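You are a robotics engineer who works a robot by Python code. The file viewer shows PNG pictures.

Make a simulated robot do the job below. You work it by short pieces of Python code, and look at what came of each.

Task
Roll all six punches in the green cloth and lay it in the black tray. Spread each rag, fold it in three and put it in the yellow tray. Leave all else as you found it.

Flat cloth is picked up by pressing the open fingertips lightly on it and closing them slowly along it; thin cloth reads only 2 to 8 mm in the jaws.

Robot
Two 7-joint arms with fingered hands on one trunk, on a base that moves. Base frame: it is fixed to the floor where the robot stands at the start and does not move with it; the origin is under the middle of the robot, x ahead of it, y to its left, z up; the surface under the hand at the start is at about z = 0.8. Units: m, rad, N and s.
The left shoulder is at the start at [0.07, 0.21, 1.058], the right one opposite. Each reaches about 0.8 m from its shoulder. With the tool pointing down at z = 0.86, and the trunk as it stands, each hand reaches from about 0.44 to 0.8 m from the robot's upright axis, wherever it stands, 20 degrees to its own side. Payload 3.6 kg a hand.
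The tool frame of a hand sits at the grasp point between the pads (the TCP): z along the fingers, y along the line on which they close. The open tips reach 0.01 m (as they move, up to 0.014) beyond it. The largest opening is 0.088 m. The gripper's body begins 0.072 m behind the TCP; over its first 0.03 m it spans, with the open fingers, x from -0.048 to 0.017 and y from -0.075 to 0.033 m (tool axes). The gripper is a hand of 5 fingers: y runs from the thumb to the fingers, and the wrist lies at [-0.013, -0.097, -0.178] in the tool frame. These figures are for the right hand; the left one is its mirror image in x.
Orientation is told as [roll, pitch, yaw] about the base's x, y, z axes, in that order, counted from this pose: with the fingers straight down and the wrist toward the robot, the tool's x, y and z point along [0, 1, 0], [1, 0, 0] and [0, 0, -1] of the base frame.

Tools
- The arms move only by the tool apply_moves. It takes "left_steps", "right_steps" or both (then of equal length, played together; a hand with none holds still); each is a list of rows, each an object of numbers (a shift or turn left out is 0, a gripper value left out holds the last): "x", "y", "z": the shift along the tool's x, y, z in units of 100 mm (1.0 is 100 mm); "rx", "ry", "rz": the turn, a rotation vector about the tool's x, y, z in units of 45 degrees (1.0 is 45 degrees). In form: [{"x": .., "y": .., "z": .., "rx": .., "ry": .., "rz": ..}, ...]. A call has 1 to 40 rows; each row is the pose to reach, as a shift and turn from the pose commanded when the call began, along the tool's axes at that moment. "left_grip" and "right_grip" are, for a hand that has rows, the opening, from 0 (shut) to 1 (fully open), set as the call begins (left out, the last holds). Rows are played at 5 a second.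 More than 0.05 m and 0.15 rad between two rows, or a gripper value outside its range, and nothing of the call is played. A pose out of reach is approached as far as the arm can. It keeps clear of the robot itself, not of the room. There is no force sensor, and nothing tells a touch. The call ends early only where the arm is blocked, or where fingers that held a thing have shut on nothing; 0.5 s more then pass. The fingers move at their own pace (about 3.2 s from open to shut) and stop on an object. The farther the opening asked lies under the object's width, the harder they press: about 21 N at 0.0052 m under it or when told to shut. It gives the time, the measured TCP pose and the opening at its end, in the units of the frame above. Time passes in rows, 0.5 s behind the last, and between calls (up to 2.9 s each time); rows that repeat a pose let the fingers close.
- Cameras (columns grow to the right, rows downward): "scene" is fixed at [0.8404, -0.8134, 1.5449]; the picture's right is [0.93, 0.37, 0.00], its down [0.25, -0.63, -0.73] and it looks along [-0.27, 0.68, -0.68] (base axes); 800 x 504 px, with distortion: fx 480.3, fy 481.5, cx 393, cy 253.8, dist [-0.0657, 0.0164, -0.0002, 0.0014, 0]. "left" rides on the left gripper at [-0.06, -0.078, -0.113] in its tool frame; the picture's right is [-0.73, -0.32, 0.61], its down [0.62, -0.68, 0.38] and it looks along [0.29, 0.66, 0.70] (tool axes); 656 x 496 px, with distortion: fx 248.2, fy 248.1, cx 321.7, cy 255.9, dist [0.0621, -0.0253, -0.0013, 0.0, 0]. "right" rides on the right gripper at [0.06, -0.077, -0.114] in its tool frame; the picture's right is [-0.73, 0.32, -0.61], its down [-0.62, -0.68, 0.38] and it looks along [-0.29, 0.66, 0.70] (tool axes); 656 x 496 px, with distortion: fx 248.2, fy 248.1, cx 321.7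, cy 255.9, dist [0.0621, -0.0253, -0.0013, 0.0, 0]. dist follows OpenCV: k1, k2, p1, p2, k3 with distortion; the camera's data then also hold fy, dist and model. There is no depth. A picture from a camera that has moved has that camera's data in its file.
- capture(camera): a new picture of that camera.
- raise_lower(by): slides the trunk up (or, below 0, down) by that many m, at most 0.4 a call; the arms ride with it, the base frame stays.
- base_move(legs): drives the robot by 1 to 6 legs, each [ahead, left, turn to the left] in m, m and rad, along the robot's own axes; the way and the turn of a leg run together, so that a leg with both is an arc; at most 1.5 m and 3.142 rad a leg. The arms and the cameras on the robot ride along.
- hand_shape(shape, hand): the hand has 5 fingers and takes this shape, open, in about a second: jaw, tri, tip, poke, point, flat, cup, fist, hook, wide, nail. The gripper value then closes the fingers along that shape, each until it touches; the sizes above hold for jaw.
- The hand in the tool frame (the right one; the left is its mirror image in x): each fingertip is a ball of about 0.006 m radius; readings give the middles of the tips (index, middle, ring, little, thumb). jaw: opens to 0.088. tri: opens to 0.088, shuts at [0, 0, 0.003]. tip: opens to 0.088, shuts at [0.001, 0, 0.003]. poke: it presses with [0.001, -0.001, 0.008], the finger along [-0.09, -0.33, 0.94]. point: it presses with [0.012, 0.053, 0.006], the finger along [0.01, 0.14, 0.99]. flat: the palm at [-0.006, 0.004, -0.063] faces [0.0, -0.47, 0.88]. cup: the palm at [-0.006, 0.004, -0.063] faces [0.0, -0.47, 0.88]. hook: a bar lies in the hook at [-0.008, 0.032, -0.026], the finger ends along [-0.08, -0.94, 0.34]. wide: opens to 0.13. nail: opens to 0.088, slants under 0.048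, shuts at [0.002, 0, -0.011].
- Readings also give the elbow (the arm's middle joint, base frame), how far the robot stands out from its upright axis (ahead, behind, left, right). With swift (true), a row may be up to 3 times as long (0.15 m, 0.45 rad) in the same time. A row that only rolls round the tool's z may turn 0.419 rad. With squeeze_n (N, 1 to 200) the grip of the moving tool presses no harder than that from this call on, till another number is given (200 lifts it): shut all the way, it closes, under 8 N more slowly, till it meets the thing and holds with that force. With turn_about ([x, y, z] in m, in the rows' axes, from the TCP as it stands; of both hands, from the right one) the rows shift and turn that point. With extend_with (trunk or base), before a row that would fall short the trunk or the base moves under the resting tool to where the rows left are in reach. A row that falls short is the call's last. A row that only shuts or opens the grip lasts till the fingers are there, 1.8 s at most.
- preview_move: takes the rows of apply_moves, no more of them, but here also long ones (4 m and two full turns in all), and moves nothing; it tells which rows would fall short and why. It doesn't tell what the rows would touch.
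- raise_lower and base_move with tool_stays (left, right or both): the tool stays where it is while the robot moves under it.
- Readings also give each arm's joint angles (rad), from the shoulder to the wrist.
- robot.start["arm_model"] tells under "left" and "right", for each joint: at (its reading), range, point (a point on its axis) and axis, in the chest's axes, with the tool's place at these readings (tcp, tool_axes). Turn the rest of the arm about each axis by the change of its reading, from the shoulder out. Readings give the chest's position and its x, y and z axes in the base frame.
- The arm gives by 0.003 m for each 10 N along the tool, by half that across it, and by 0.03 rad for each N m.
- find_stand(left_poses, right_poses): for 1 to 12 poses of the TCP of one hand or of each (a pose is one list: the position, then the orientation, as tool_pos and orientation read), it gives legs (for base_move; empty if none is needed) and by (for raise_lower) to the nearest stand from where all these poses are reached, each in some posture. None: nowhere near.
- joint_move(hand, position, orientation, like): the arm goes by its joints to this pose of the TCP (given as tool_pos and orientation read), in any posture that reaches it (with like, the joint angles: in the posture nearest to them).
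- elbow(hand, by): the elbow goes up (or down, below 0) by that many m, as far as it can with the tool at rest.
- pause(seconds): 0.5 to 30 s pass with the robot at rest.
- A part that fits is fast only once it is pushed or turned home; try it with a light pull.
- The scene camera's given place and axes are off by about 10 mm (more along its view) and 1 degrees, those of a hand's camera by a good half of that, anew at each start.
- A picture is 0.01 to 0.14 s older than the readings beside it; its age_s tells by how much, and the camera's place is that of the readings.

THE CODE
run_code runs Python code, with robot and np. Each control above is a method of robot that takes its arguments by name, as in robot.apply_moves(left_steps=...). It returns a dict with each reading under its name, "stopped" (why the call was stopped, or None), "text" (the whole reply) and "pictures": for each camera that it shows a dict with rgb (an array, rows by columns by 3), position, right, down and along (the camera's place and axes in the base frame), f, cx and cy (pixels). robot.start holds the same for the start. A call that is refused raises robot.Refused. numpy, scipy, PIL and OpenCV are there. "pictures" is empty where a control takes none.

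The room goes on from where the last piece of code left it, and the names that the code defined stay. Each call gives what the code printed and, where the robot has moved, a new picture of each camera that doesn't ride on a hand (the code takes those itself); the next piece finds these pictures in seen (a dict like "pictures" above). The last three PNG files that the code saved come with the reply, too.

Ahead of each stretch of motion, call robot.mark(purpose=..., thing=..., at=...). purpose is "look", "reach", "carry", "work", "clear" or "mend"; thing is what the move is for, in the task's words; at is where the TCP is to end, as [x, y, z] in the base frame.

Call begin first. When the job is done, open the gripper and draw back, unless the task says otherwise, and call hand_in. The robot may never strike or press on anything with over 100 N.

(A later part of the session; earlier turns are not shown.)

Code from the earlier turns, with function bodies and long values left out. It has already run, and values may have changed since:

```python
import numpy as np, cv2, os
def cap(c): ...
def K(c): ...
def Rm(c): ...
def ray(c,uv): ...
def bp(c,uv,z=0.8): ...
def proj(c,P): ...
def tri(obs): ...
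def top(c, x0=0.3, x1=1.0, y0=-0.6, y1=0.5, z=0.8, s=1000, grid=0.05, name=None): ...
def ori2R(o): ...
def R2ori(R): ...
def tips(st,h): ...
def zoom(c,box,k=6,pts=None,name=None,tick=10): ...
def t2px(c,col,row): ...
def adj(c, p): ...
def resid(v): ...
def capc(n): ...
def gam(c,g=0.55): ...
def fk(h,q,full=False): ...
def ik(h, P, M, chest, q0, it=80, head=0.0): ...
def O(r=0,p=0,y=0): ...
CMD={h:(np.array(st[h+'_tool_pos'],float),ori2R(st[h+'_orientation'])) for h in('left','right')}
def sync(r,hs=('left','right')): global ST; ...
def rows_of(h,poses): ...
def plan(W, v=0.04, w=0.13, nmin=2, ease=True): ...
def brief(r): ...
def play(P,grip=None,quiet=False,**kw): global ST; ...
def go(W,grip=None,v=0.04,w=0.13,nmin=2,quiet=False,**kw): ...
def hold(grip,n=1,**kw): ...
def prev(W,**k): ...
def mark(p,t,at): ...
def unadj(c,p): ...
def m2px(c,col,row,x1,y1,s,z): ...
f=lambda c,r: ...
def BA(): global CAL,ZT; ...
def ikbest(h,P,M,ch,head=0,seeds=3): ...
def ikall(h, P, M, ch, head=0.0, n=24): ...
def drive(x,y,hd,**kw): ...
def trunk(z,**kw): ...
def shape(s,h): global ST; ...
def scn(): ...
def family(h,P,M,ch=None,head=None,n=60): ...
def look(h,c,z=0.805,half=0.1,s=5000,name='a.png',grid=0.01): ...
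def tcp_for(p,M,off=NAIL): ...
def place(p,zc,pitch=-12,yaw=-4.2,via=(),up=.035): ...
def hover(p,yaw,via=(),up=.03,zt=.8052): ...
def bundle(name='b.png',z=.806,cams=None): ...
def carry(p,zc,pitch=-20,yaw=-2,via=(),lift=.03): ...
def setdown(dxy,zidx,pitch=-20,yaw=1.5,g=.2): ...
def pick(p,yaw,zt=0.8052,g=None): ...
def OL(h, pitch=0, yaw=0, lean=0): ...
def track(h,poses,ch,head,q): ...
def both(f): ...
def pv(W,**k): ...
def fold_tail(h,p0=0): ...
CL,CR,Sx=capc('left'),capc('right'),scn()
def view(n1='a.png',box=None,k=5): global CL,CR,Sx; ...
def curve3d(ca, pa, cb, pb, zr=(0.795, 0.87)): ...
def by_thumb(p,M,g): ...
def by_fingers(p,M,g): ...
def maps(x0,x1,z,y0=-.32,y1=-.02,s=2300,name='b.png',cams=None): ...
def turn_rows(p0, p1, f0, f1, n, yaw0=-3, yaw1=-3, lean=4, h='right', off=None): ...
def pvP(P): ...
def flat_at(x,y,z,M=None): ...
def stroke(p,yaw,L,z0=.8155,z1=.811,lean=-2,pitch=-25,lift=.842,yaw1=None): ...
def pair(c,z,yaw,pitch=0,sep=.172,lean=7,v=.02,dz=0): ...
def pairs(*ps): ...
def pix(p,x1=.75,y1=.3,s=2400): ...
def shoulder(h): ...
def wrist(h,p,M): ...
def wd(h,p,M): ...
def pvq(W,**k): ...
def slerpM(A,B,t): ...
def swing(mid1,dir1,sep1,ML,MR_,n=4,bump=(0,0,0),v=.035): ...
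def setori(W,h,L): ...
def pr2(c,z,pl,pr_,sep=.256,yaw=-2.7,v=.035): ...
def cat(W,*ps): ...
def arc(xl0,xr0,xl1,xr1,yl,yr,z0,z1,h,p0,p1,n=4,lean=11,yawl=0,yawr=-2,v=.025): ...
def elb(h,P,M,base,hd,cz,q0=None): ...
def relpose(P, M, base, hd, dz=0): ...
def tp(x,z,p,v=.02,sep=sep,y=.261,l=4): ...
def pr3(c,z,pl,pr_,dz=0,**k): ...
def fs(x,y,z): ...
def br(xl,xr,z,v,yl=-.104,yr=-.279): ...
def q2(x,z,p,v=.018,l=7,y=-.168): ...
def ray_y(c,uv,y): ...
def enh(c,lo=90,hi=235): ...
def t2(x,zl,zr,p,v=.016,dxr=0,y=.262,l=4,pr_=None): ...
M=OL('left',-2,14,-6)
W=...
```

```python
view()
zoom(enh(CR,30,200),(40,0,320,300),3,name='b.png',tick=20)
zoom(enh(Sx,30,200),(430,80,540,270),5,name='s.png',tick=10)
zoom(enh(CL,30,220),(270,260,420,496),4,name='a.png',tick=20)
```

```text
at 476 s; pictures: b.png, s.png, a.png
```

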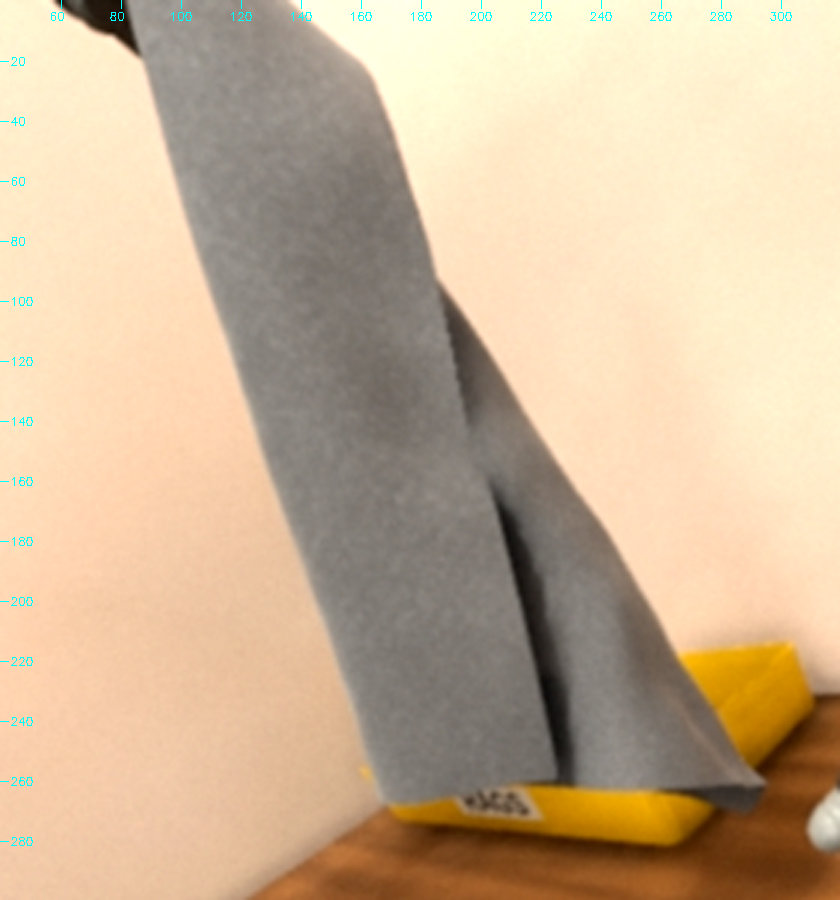

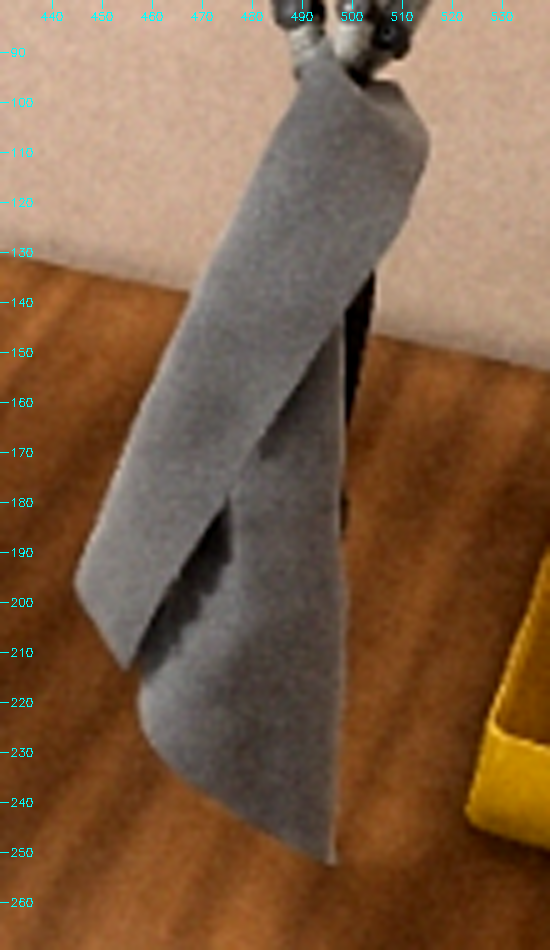

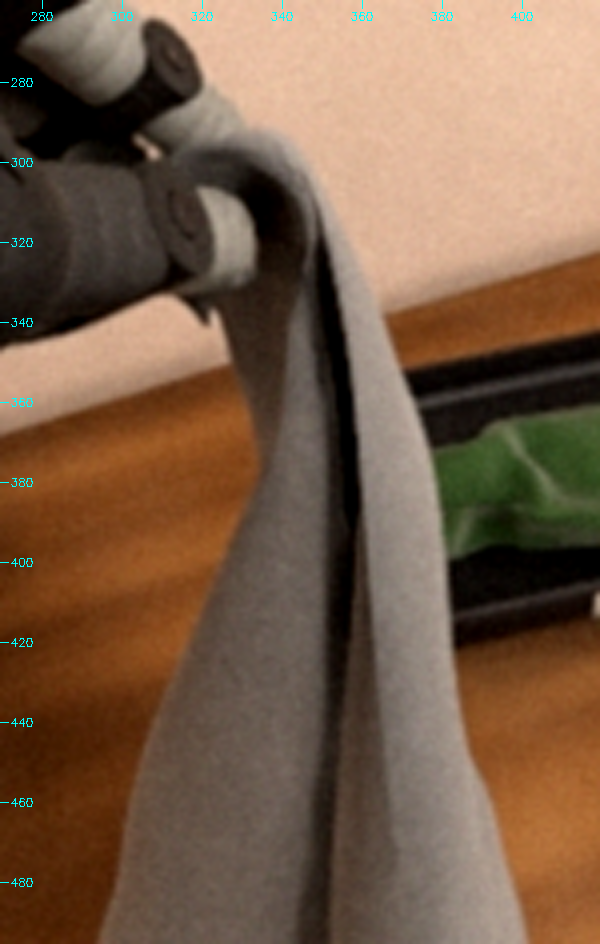

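```python
PL=CMD['left'][0]
pts={}
for n,a,b in [('c1',(455,213),(225,259)),('c2',(444.5,196),(168,267)),('bulge',(515,110),(163,24)),('A',(496,252),(295,262)),('A2',(496,252),(290,270))]:
    p=tri([(Sx,a),(CR,b)]);pts[n]=p[0];print(n,p,round(np.linalg.norm(p[0]-PL),3))
e1=curve3d(CR,[(221,235),(213,200),(203,160),(190,115),(178,70),(168,35)],Sx,[(455,213),(465,193),(476,176),(490,154),(505,131),(512,120),(515,110)],(.93,1.22));print(e1)
e2=curve3d(CR,[(160,240),(145,200),(128,150),(112,100),(98,50)],Sx,[(444.5,196),(455,170),(468,140),(480,114),(490,95)],(.93,1.22));print(e2)
b=pts['c2']-pts['c1'];print('bottom len',np.linalg.norm(b))
def ang(u,v): return np.degrees(np.arccos(u@v/np.linalg.norm(u)/np.linalg.norm(v)))
print('angle at c1',ang(b,e1[1,:3]-pts['c1']),'at c2',ang(-b,e2[1,:3]-pts['c2']))
print(proj(CL,np.vstack([e1[:,:3],pts['bulge']])),proj(CL,e2[:,:3]))
```

```text
c1 (array([ 0.7034, -0.0666,  0.9589]), [array([0. , 0.2]), array([-0.3, -0.2])]) 0.257
c2 (array([ 0.6697, -0.0321,  0.9721]), [array([-0.4, -1.3]), array([3.3, 0.8])]) 0.25
bulge (array([ 0.7862, -0.0395,  1.1731]), [array([3. , 5.8]), array([-13.6,  -9.7])]) 0.056
A (array([ 0.7981, -0.0683,  0.8863]), [array([ 0. , -0.1]), array([0.1, 0. ])]) 0.33
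A2 (array([ 0.7971, -0.0527,  0.8722]), [array([-0. ,  0.1]), array([-0. , -0.1])]) 0.343
[[ 0.7109 -0.0716  0.9833  0.5394]
 [ 0.7182 -0.0785  1.0173  0.4227]
 [ 0.7304 -0.0786  1.0512  0.6008]
 [ 0.7444 -0.075   1.0871  0.4635]
 [ 0.759  -0.0711  1.1211  0.3375]
 [ 0.7683 -0.0691  1.1463  0.1866]]
[[ 0.6777 -0.0307  0.9998  0.1918]
 [ 0.6875 -0.0326  1.0367  0.4805]
 [ 0.6945 -0.0445  1.0765  1.6316]
 [ 0.7057 -0.0461  1.1114  0.5658]
 [ 0.715  -0.0507  1.1424  0.3068]]
bottom len 0.04997495029603324
angle at c1 92.64450186461904 at c2 94.06743926500958
[[400.0762 516.5629]
 [403.8088 485.2588]
 [396.7338 448.177 ]
 [384.0222 407.1094]
 [369.9518 365.2092]
 [361.1416 334.2946]
 [313.6592 304.2393]] [[376.9513 594.6696]
 [372.5061 559.7971]
 [383.7933 514.4054]
 [376.7218 464.5621]
 [375.3034 415.2178]]
at 476 s; pictures: none, as the robot has not moved
```

```python
p,y,l=0,70,72
W={'left':[([.765,-.045,1.205],OL('left',-9,33,60),.04),([.765,-.02,1.2],OL('left',p,y,l),.04)],
   'right':[([.63,-.2,.96],OL('right',-8,-15,68),.04),([.62,-.17,.975],OL('right',-3,-35,73),.04)]}
if pv(W):
    mark('reach','grey rag',[.62,-.17,.975])
    go(W,grip={'right':.4})
```

```text
11 ['every row is in reach']
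t=478.7 stopped=None
 l [ 0.7639 -0.0221  1.2002] ori[-72.   -0.5  68.9] w=0.0000 el[0.4  0.06 1.03] q[ 0.18 -0.14 -0.57  2.27 -0.92 -1.4   1.87]
 r [ 0.6198 -0.1705  0.9753] ori[ 72.8  -2.8 -35.2] w=0.0342 el[ 0.16 -0.34  1.05] q[-0.6   0.19 -0.28  2.15 -0.09 -0.16  1.43] 
 chest [0.2501, -0.0825, 1.3197] base [0.2484, -0.0829, -0.041]
at 479 s; pictures: scene
```

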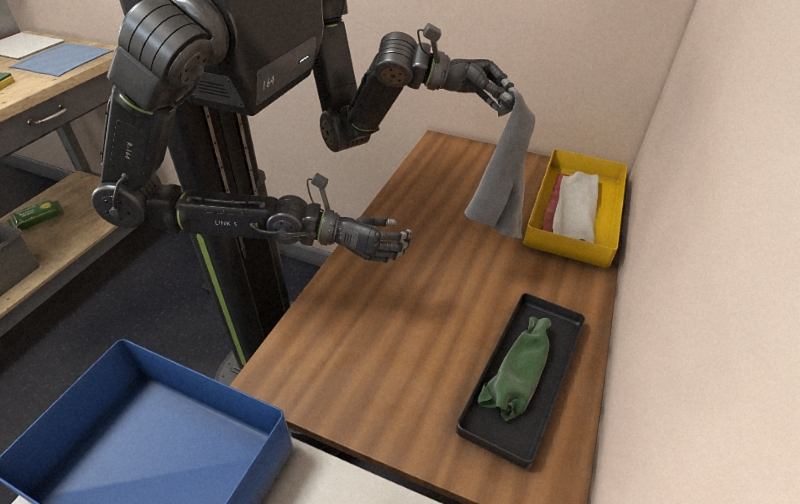

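```python
view(box=(420,70,560,290),k=4)
zoom(enh(CR,30,200),(60,100,340,360),3,name='b.png',tick=20)
```

```text
at 480 s; pictures: a.png, s.png, b.png
```

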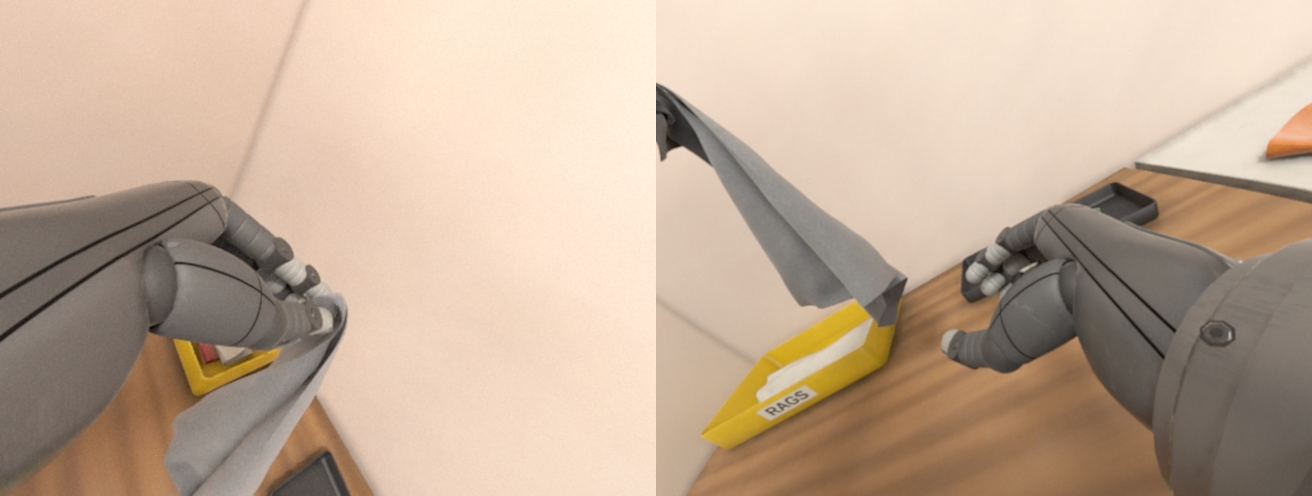

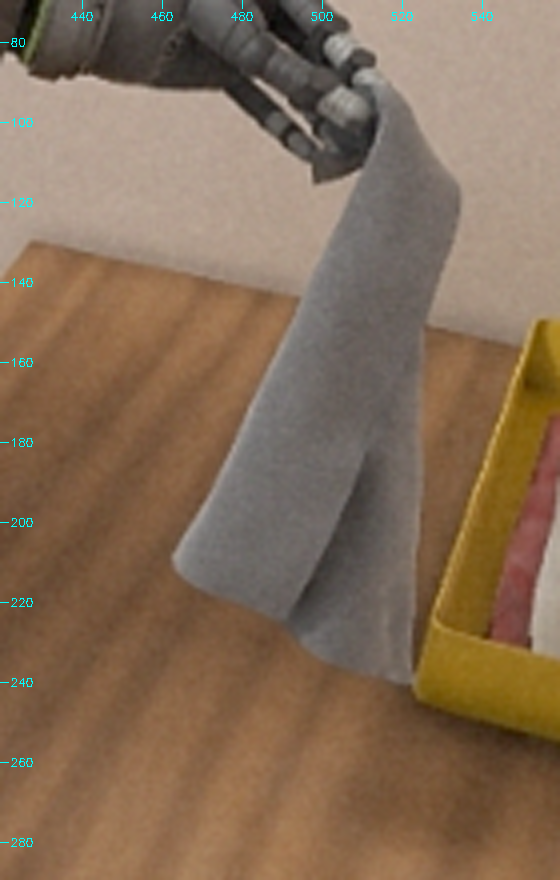

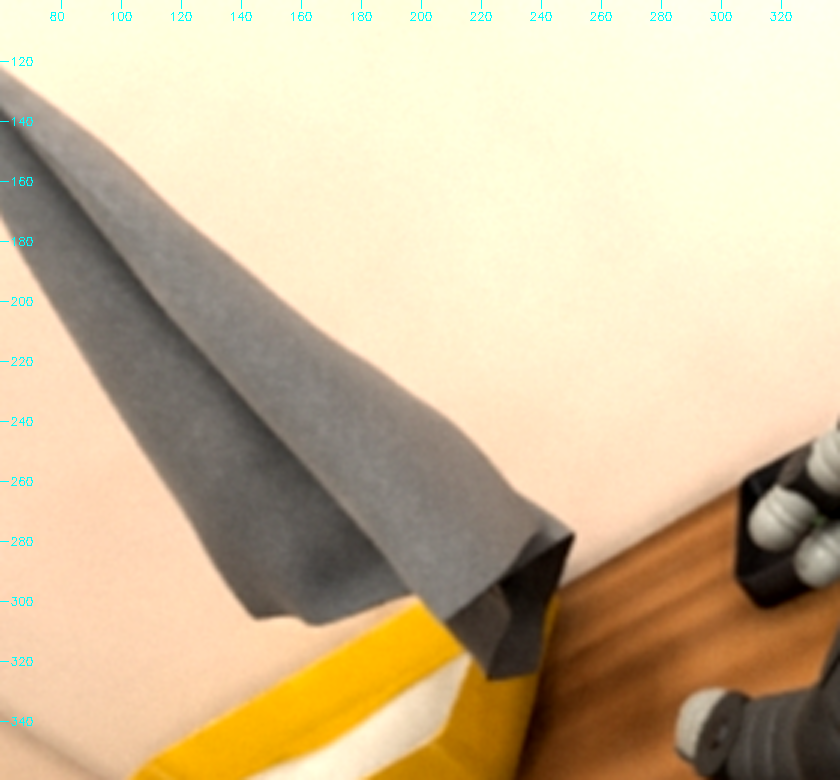

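```python
view()
zoom(enh(CR,40,170),(120,220,270,345),7,name='b.png',tick=10)
zoom(enh(Sx,40,170),(450,170,540,255),9,name='s.png',tick=10)
zoom(enh(CL,60,200),(150,280,370,496),4,name='a.png',tick=20)
```

```text
at 482 s; pictures: b.png, s.png, a.png
```

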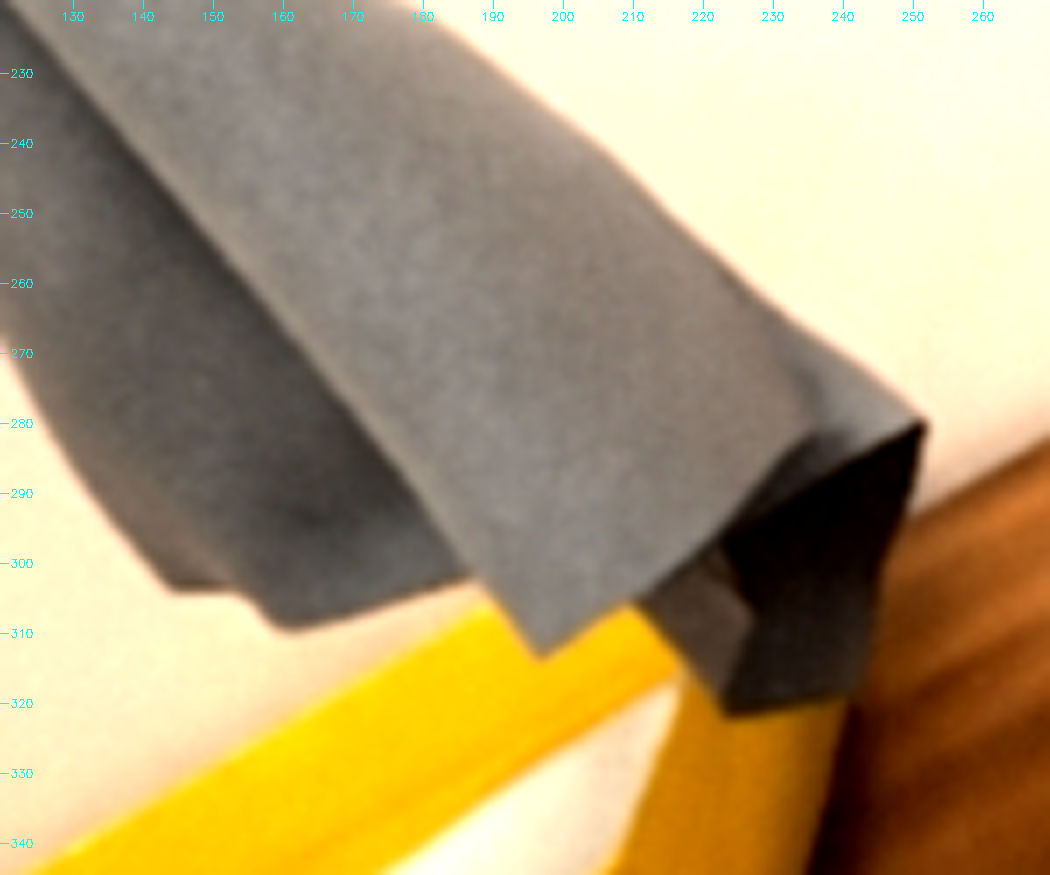

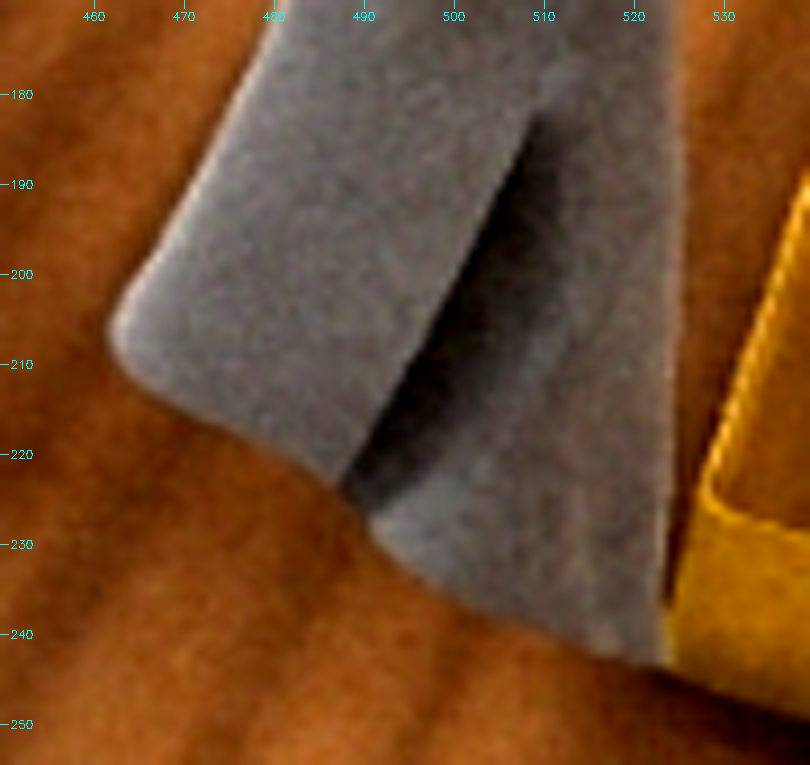

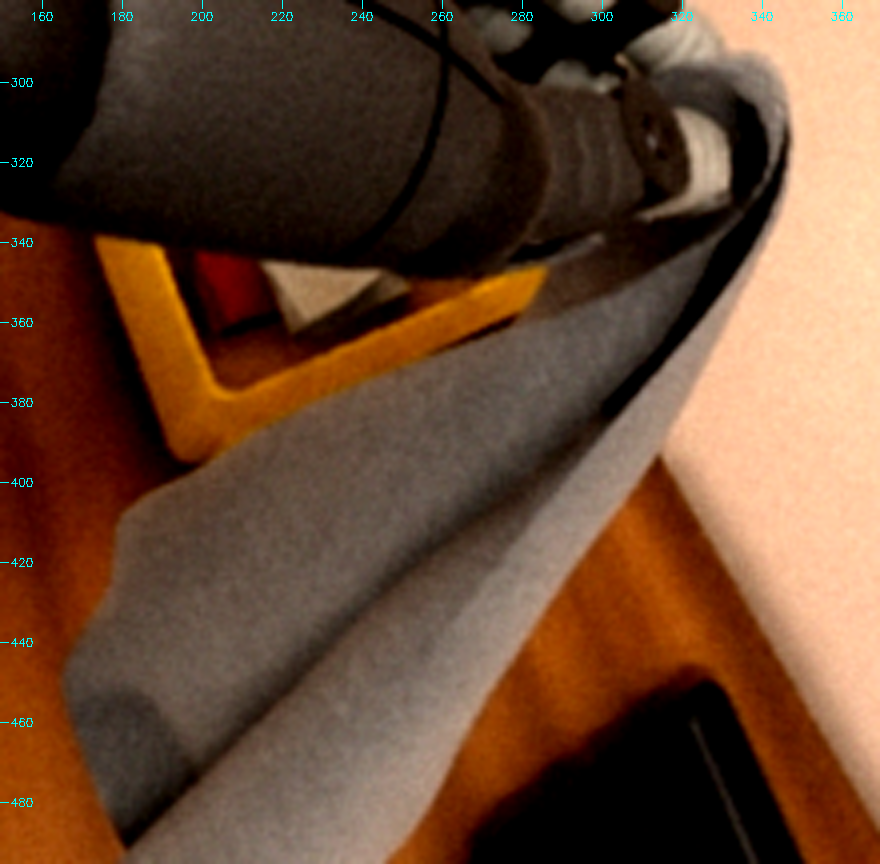

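```python
PL=CMD['left'][0]
for n,o in [('Lc',[(CL,(180,408)),(CR,(144,304))]),('Lc2',[(CL,(178,425)),(CR,(153,304))]),('Lc3',[(CL,(165,448)),(CR,(160,310))]),('c1',[(Sx,(487.5,222.5)),(CR,(236,282))]),('lobe',[(Sx,(524,243)),(CR,(252,280))]),('p',[(Sx,(491,228)),(CR,(222,296))]),('c2',[(Sx,(462,207)),(CR,(200,311))])]:
    p=tri(o);pts[n]=p[0];print(n,p,round(np.linalg.norm(p[0]-PL),3))
zoom(enh(CR,40,170),(0,60,200,320),4,name='b.png',tick=20)
zoom(enh(Sx,40,170),(480,80,545,150),12,name='s.png',tick=10)
zoom(enh(CL,30,180),(270,280,360,400),8,name='a.png',tick=10)
```

```text
Lc (array([0.7586, 0.0174, 0.9966]), [array([1.6, 0.6]), array([-1.4,  1.1])]) 0.207
Lc2 (array([0.7534, 0.0059, 0.9928]), [array([1.3, 0.5]), array([-1. ,  0.9])]) 0.209
Lc3 (array([ 0.7408, -0.0041,  0.9869]), [array([1.3, 0.4]), array([-1. ,  0.9])]) 0.215
c1 (array([ 0.7707, -0.0728,  0.9585]), [array([-0.1,  0.4]), array([-0.6, -0.1])]) 0.247
lobe (array([ 0.8478, -0.0578,  0.9174]), [array([-0.1,  0.3]), array([-0.3, -0.1])]) 0.297
p (array([ 0.7775, -0.0502,  0.9419]), [array([ 1. , -4.6]), array([7.9, 1.4])]) 0.26
c2 (array([ 0.7137, -0.0549,  0.9719]), [array([ 0.2, -1.2]), array([2.7, 0.4])]) 0.236
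at 482 s; pictures: b.png, s.png, a.png
```

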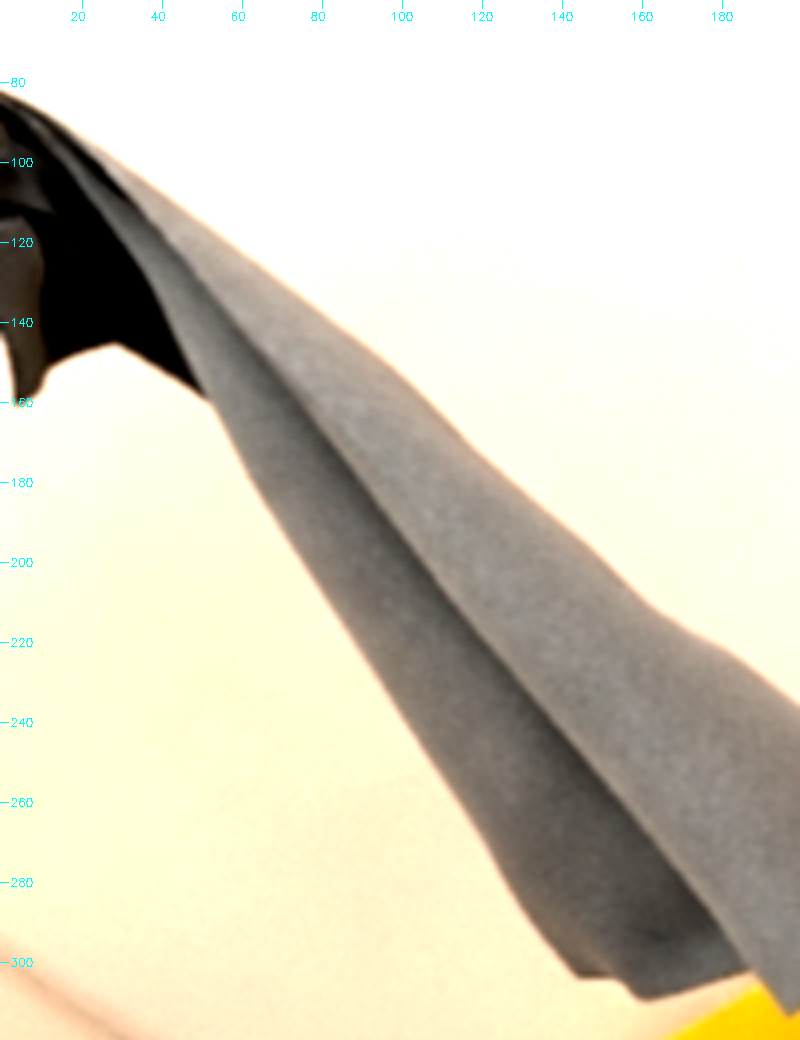

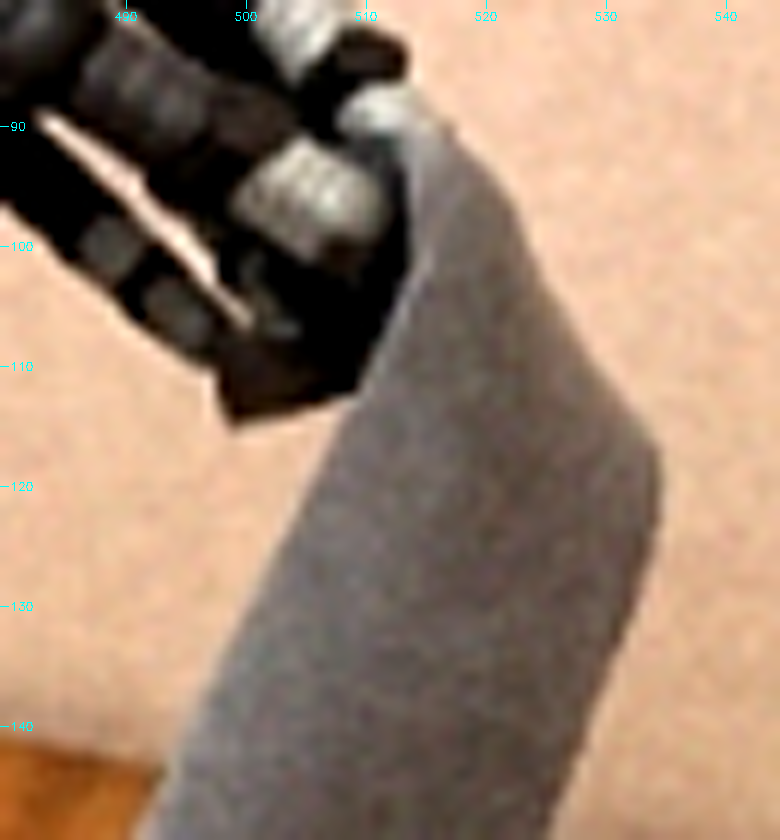

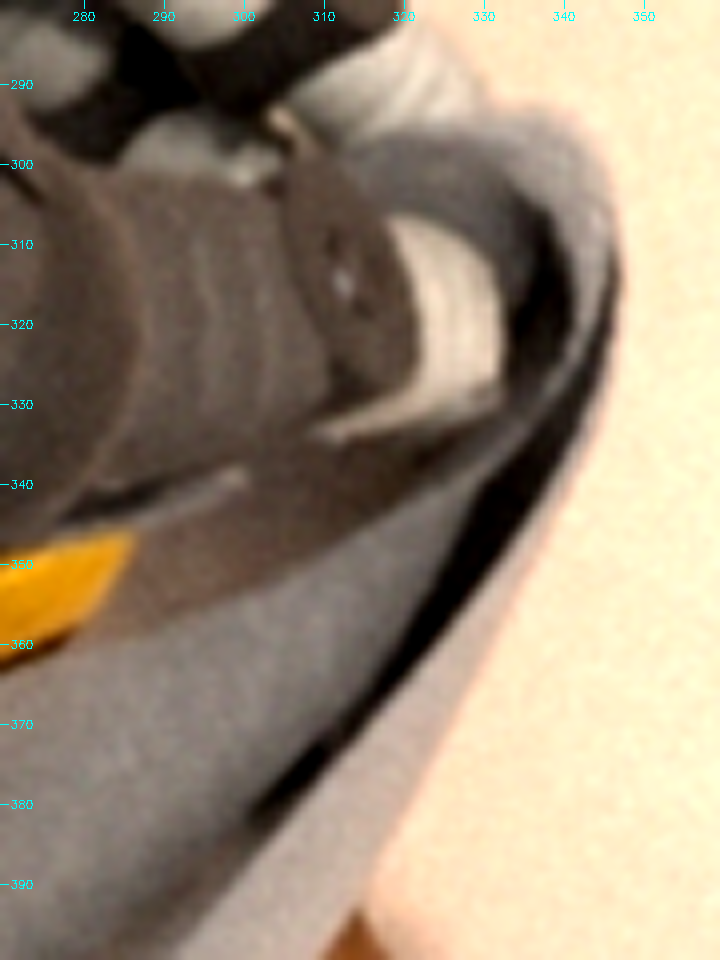

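```python
W={'left':[([.765,-.04,1.2],OL('left',-9,33,60),.04),([.745,-.04,1.2],OL('left',-18,-5,42),.04),([.72,-.04,1.2],OL('left',-22,-50,30),.04)],
   'right':[([.64,-.2,.98],OL('right',-8,-18,68),.04),([.68,-.215,.99],OL('right',-8,0,66),.04),([.715,-.2,1.0],OL('right',-6,12,65),.04)]}
if pv(W):
    mark('reach','grey rag',[.75,-.06,1.0])
    go(W,grip={'right':.42})
```

```text
18 ['every row is in reach']
t=485.8 stopped=None
 l [ 0.718  -0.0412  1.2007] ori[-29.6 -21.7 -51.1] w=0.0000 el[0.52 0.3  1.15] q[ 0.72  0.69 -0.49  2.    1.59 -1.13  0.08]
 r [ 0.7144 -0.1997  1.0005] ori[65.2 -5.8 12. ] w=0.0360 el[ 0.45 -0.54  1.2 ] q[ 0.89  1.   -1.55  1.7   0.13  0.33  2.07] 
 chest [0.2521, -0.0823, 1.3202] base [0.2484, -0.0829, -0.041]
at 486 s; pictures: scene
```

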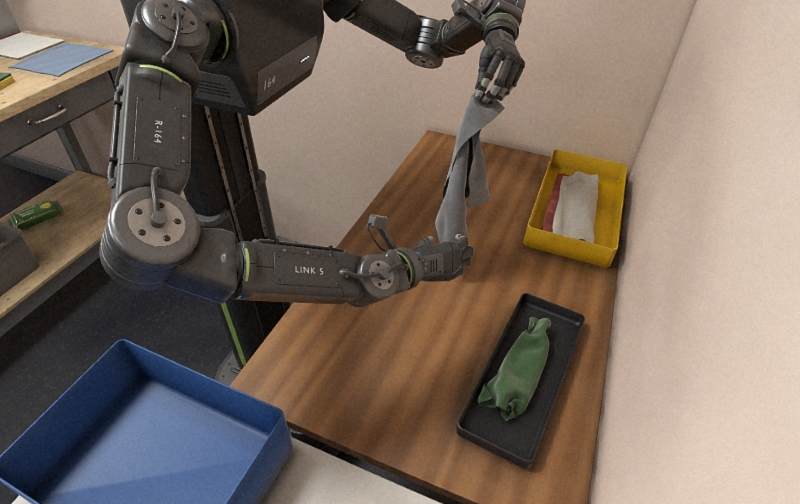

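```python
view(box=(420,70,560,290),k=4)
zoom(enh(CR,30,200),(60,100,340,380),3,name='b.png',tick=20)
```

```text
at 487 s; pictures: a.png, s.png, b.png
```

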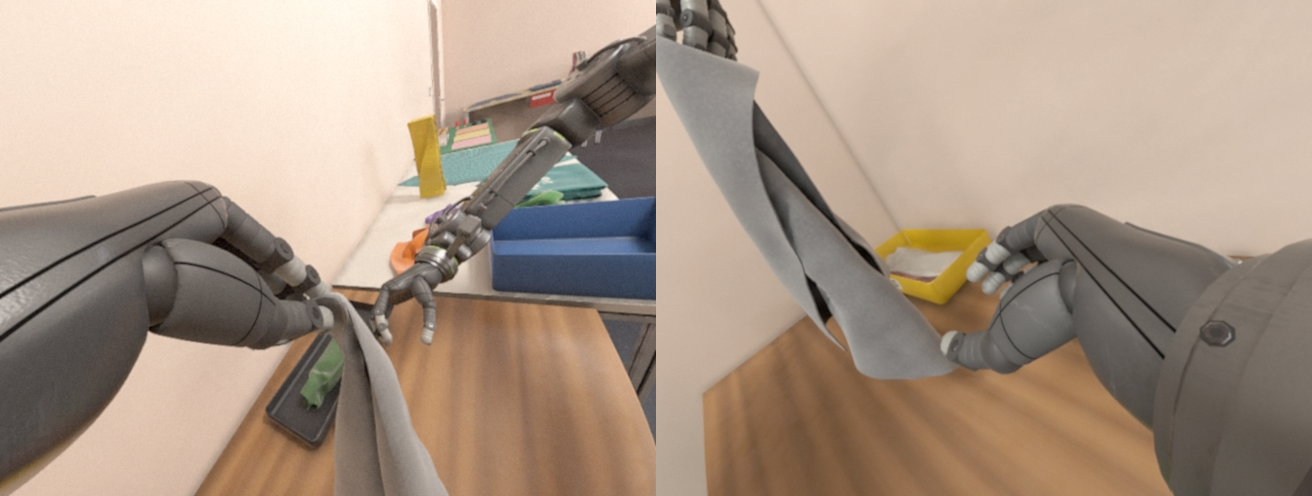

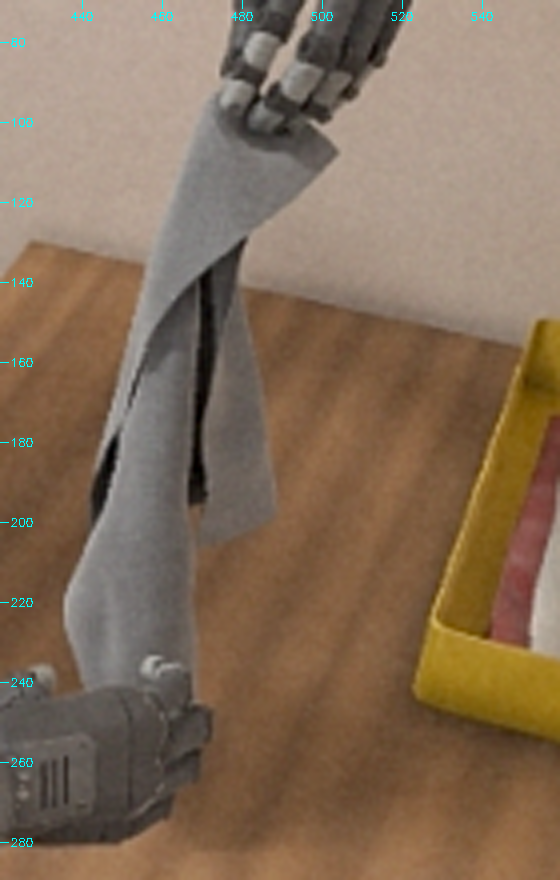

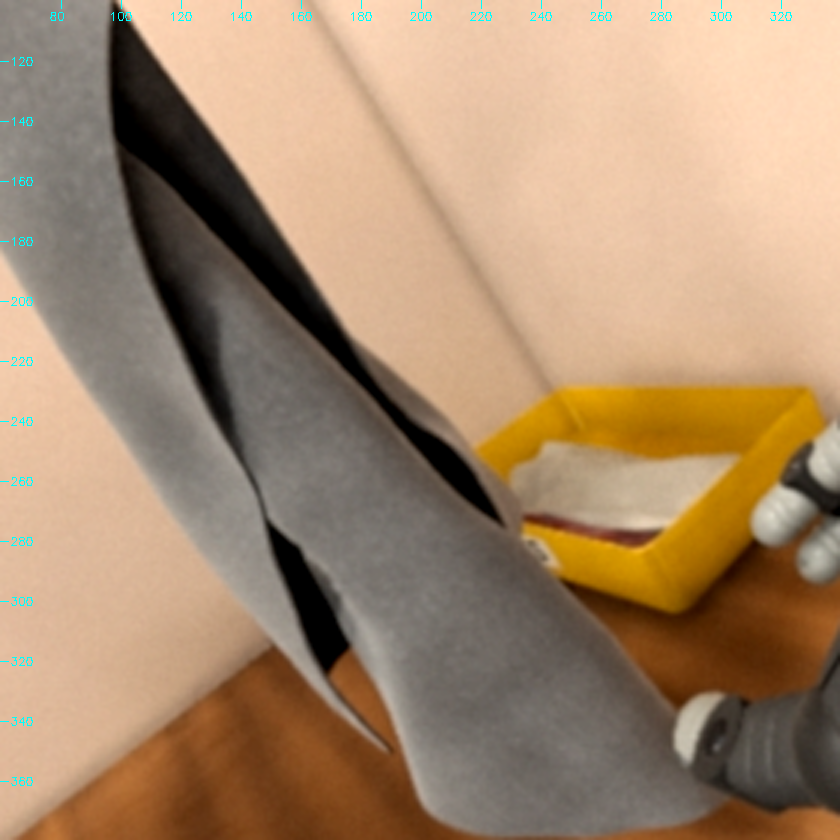

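```python
view(box=(400,80,560,270),k=5)
zoom(gam(CR,.7),(60,40,400,420),2.6 if False else 3,name='b.png',tick=20)
print(CR['position'],CL['position'],Sx['position'])
print(CMD['left'][0],CMD['right'][0])
```

```text
[ 0.6454 -0.2998  1.0962] [0.651  0.0429 1.2803] [ 0.8469 -0.8212  1.5532]
[ 0.72 -0.04  1.2 ] [ 0.715 -0.2    1.   ]
at 487 s; pictures: a.png, s.png, b.png
```

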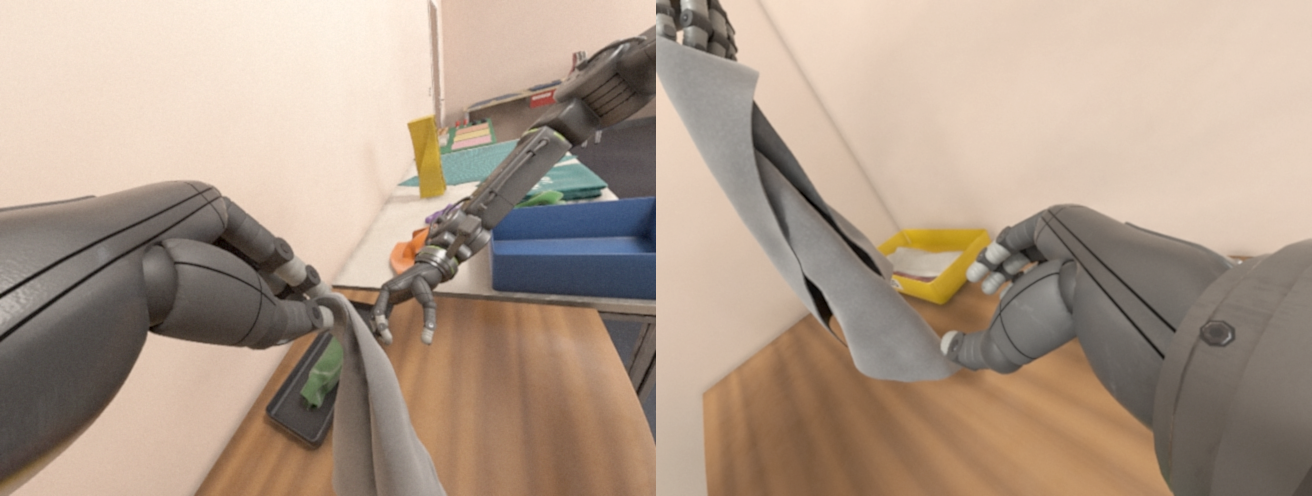

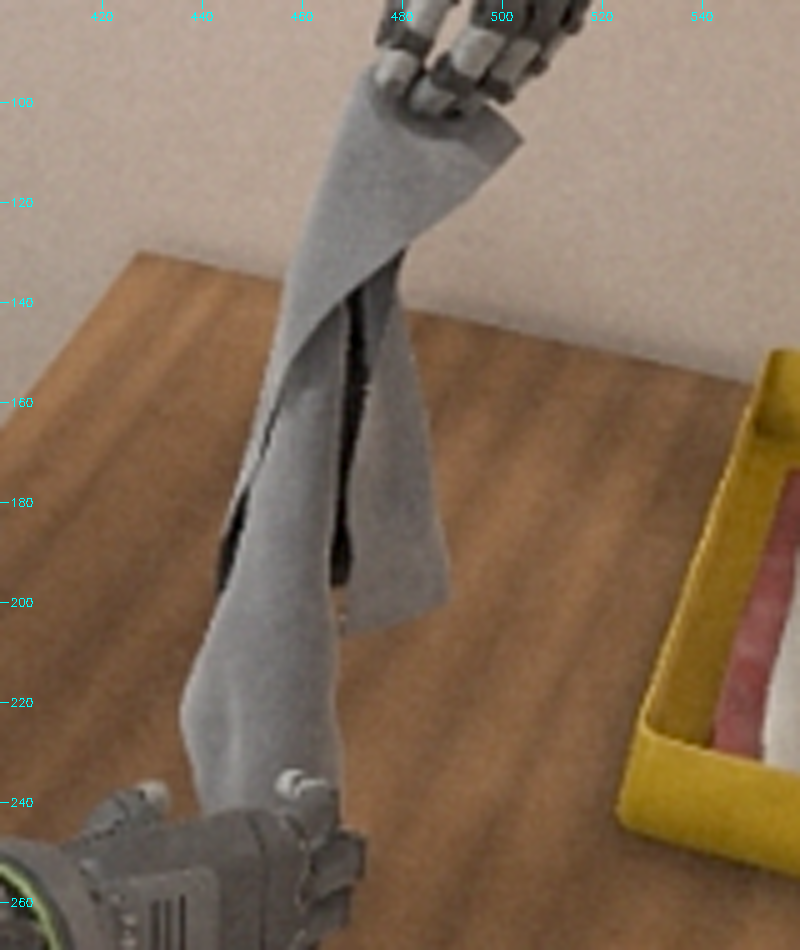

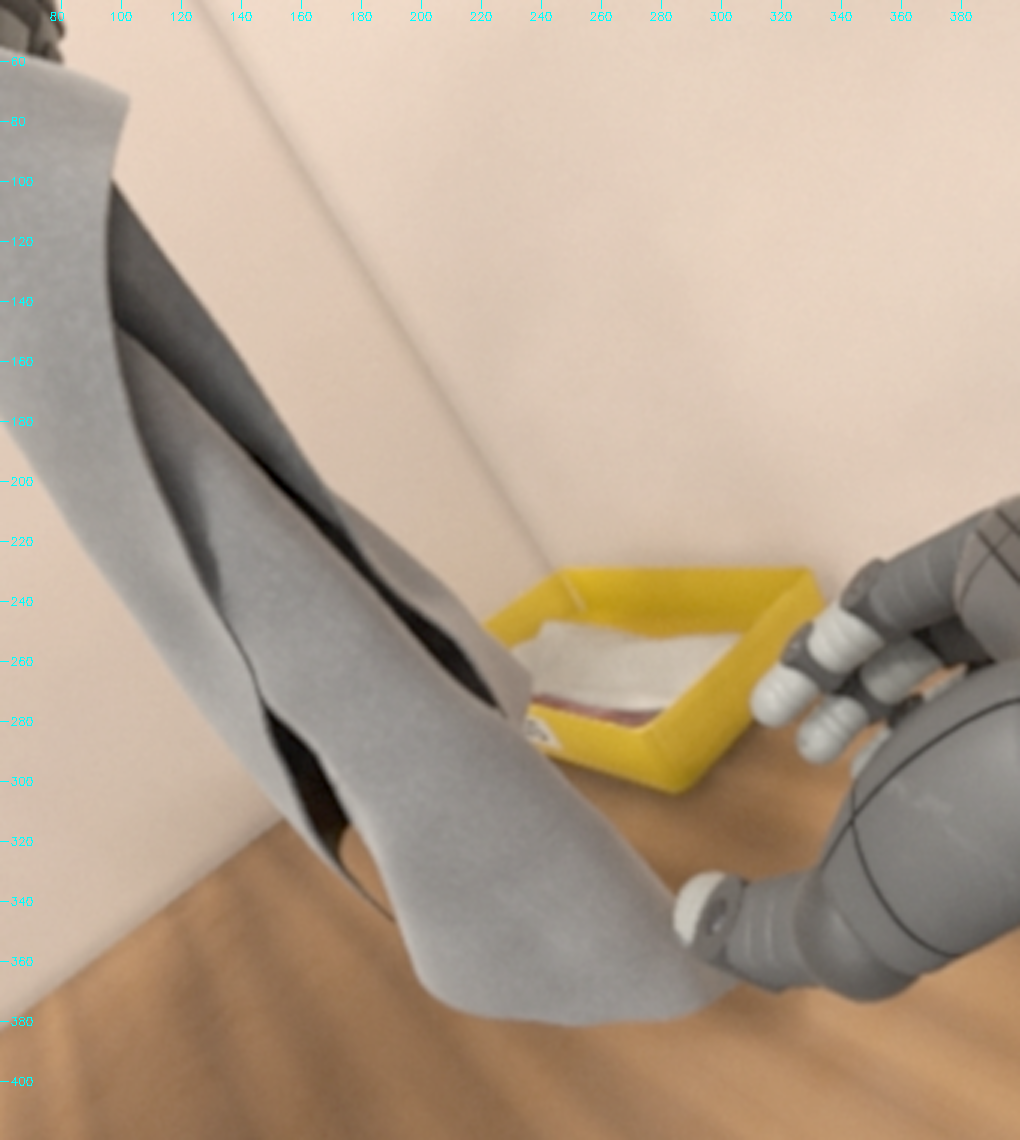

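```python
print('C',tri([(Sx,(504,108)),(CR,(103,72))]))
print('B',tri([(Sx,(489,199.5)),(CR,(237,267))]))
print('B2',tri([(Sx,(469,206.5)),(CR,(233,281))]))
print('Bup',tri([(Sx,(479,141)),(CR,(169,201))]))
# edge b
e=curve3d(Sx,[(495,117),(481,129),(469,138),(459,150),(453,168),(449,177),(446,184),(443,194)],CR,[(103,72),(97,100),(95,125),(100,155),(112,200),(133,245),(147,270),(160,298),(173,327),(191,347)],zr=(.85,1.25))
print(e.round(3))
e=curve3d(Sx,[(480,135),(481,150),(485,170),(487,185),(489,199)],CR,[(97,100),(135,150),(169,201),(205,230),(237,265)],zr=(.85,1.25))
print(e.round(3))
zoom(gam(CR,.7),(130,230,260,380),7,name='b.png',tick=10)
zoom(gam(Sx,.7),(425,150,505,250),10,name='s.png',tick=10)
```

```text
C (array([ 0.7602, -0.0306,  1.1779]), [array([0.2, 0.3]), array([-1. , -0.3])])
B (array([ 0.761 , -0.0255,  0.9787]), [array([0.1, 0.4]), array([-0.7, -0.2])])
B2 (array([ 0.7301, -0.074 ,  0.9893]), [array([-0.1, -0.4]), array([0.9, 0.3])])
Bup (array([ 0.7332, -0.0195,  1.0863]), [array([4.3, 7.7]), array([-20.7,  -5.2])])
[[ 0.734  0.071  1.108  0.271]
 [ 0.721 -0.005  1.118  0.229]
 [ 0.714 -0.079  1.136  0.964]
 [ 0.709 -0.129  1.139  0.398]
 [ 0.688 -0.06   1.057  0.442]
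 [ 0.683 -0.062  1.037  0.227]
 [ 0.678 -0.06   1.019  0.238]
 [ 0.671 -0.048  0.985  0.265]]
[[ 0.731 -0.067  1.139  0.46 ]
 [ 0.735 -0.056  1.104  0.789]
 [ 0.745 -0.04   1.055  0.687]
 [ 0.753 -0.036  1.02   0.633]
 [ 0.761 -0.03   0.984  0.53 ]]
at 487 s; pictures: b.png, s.png
```

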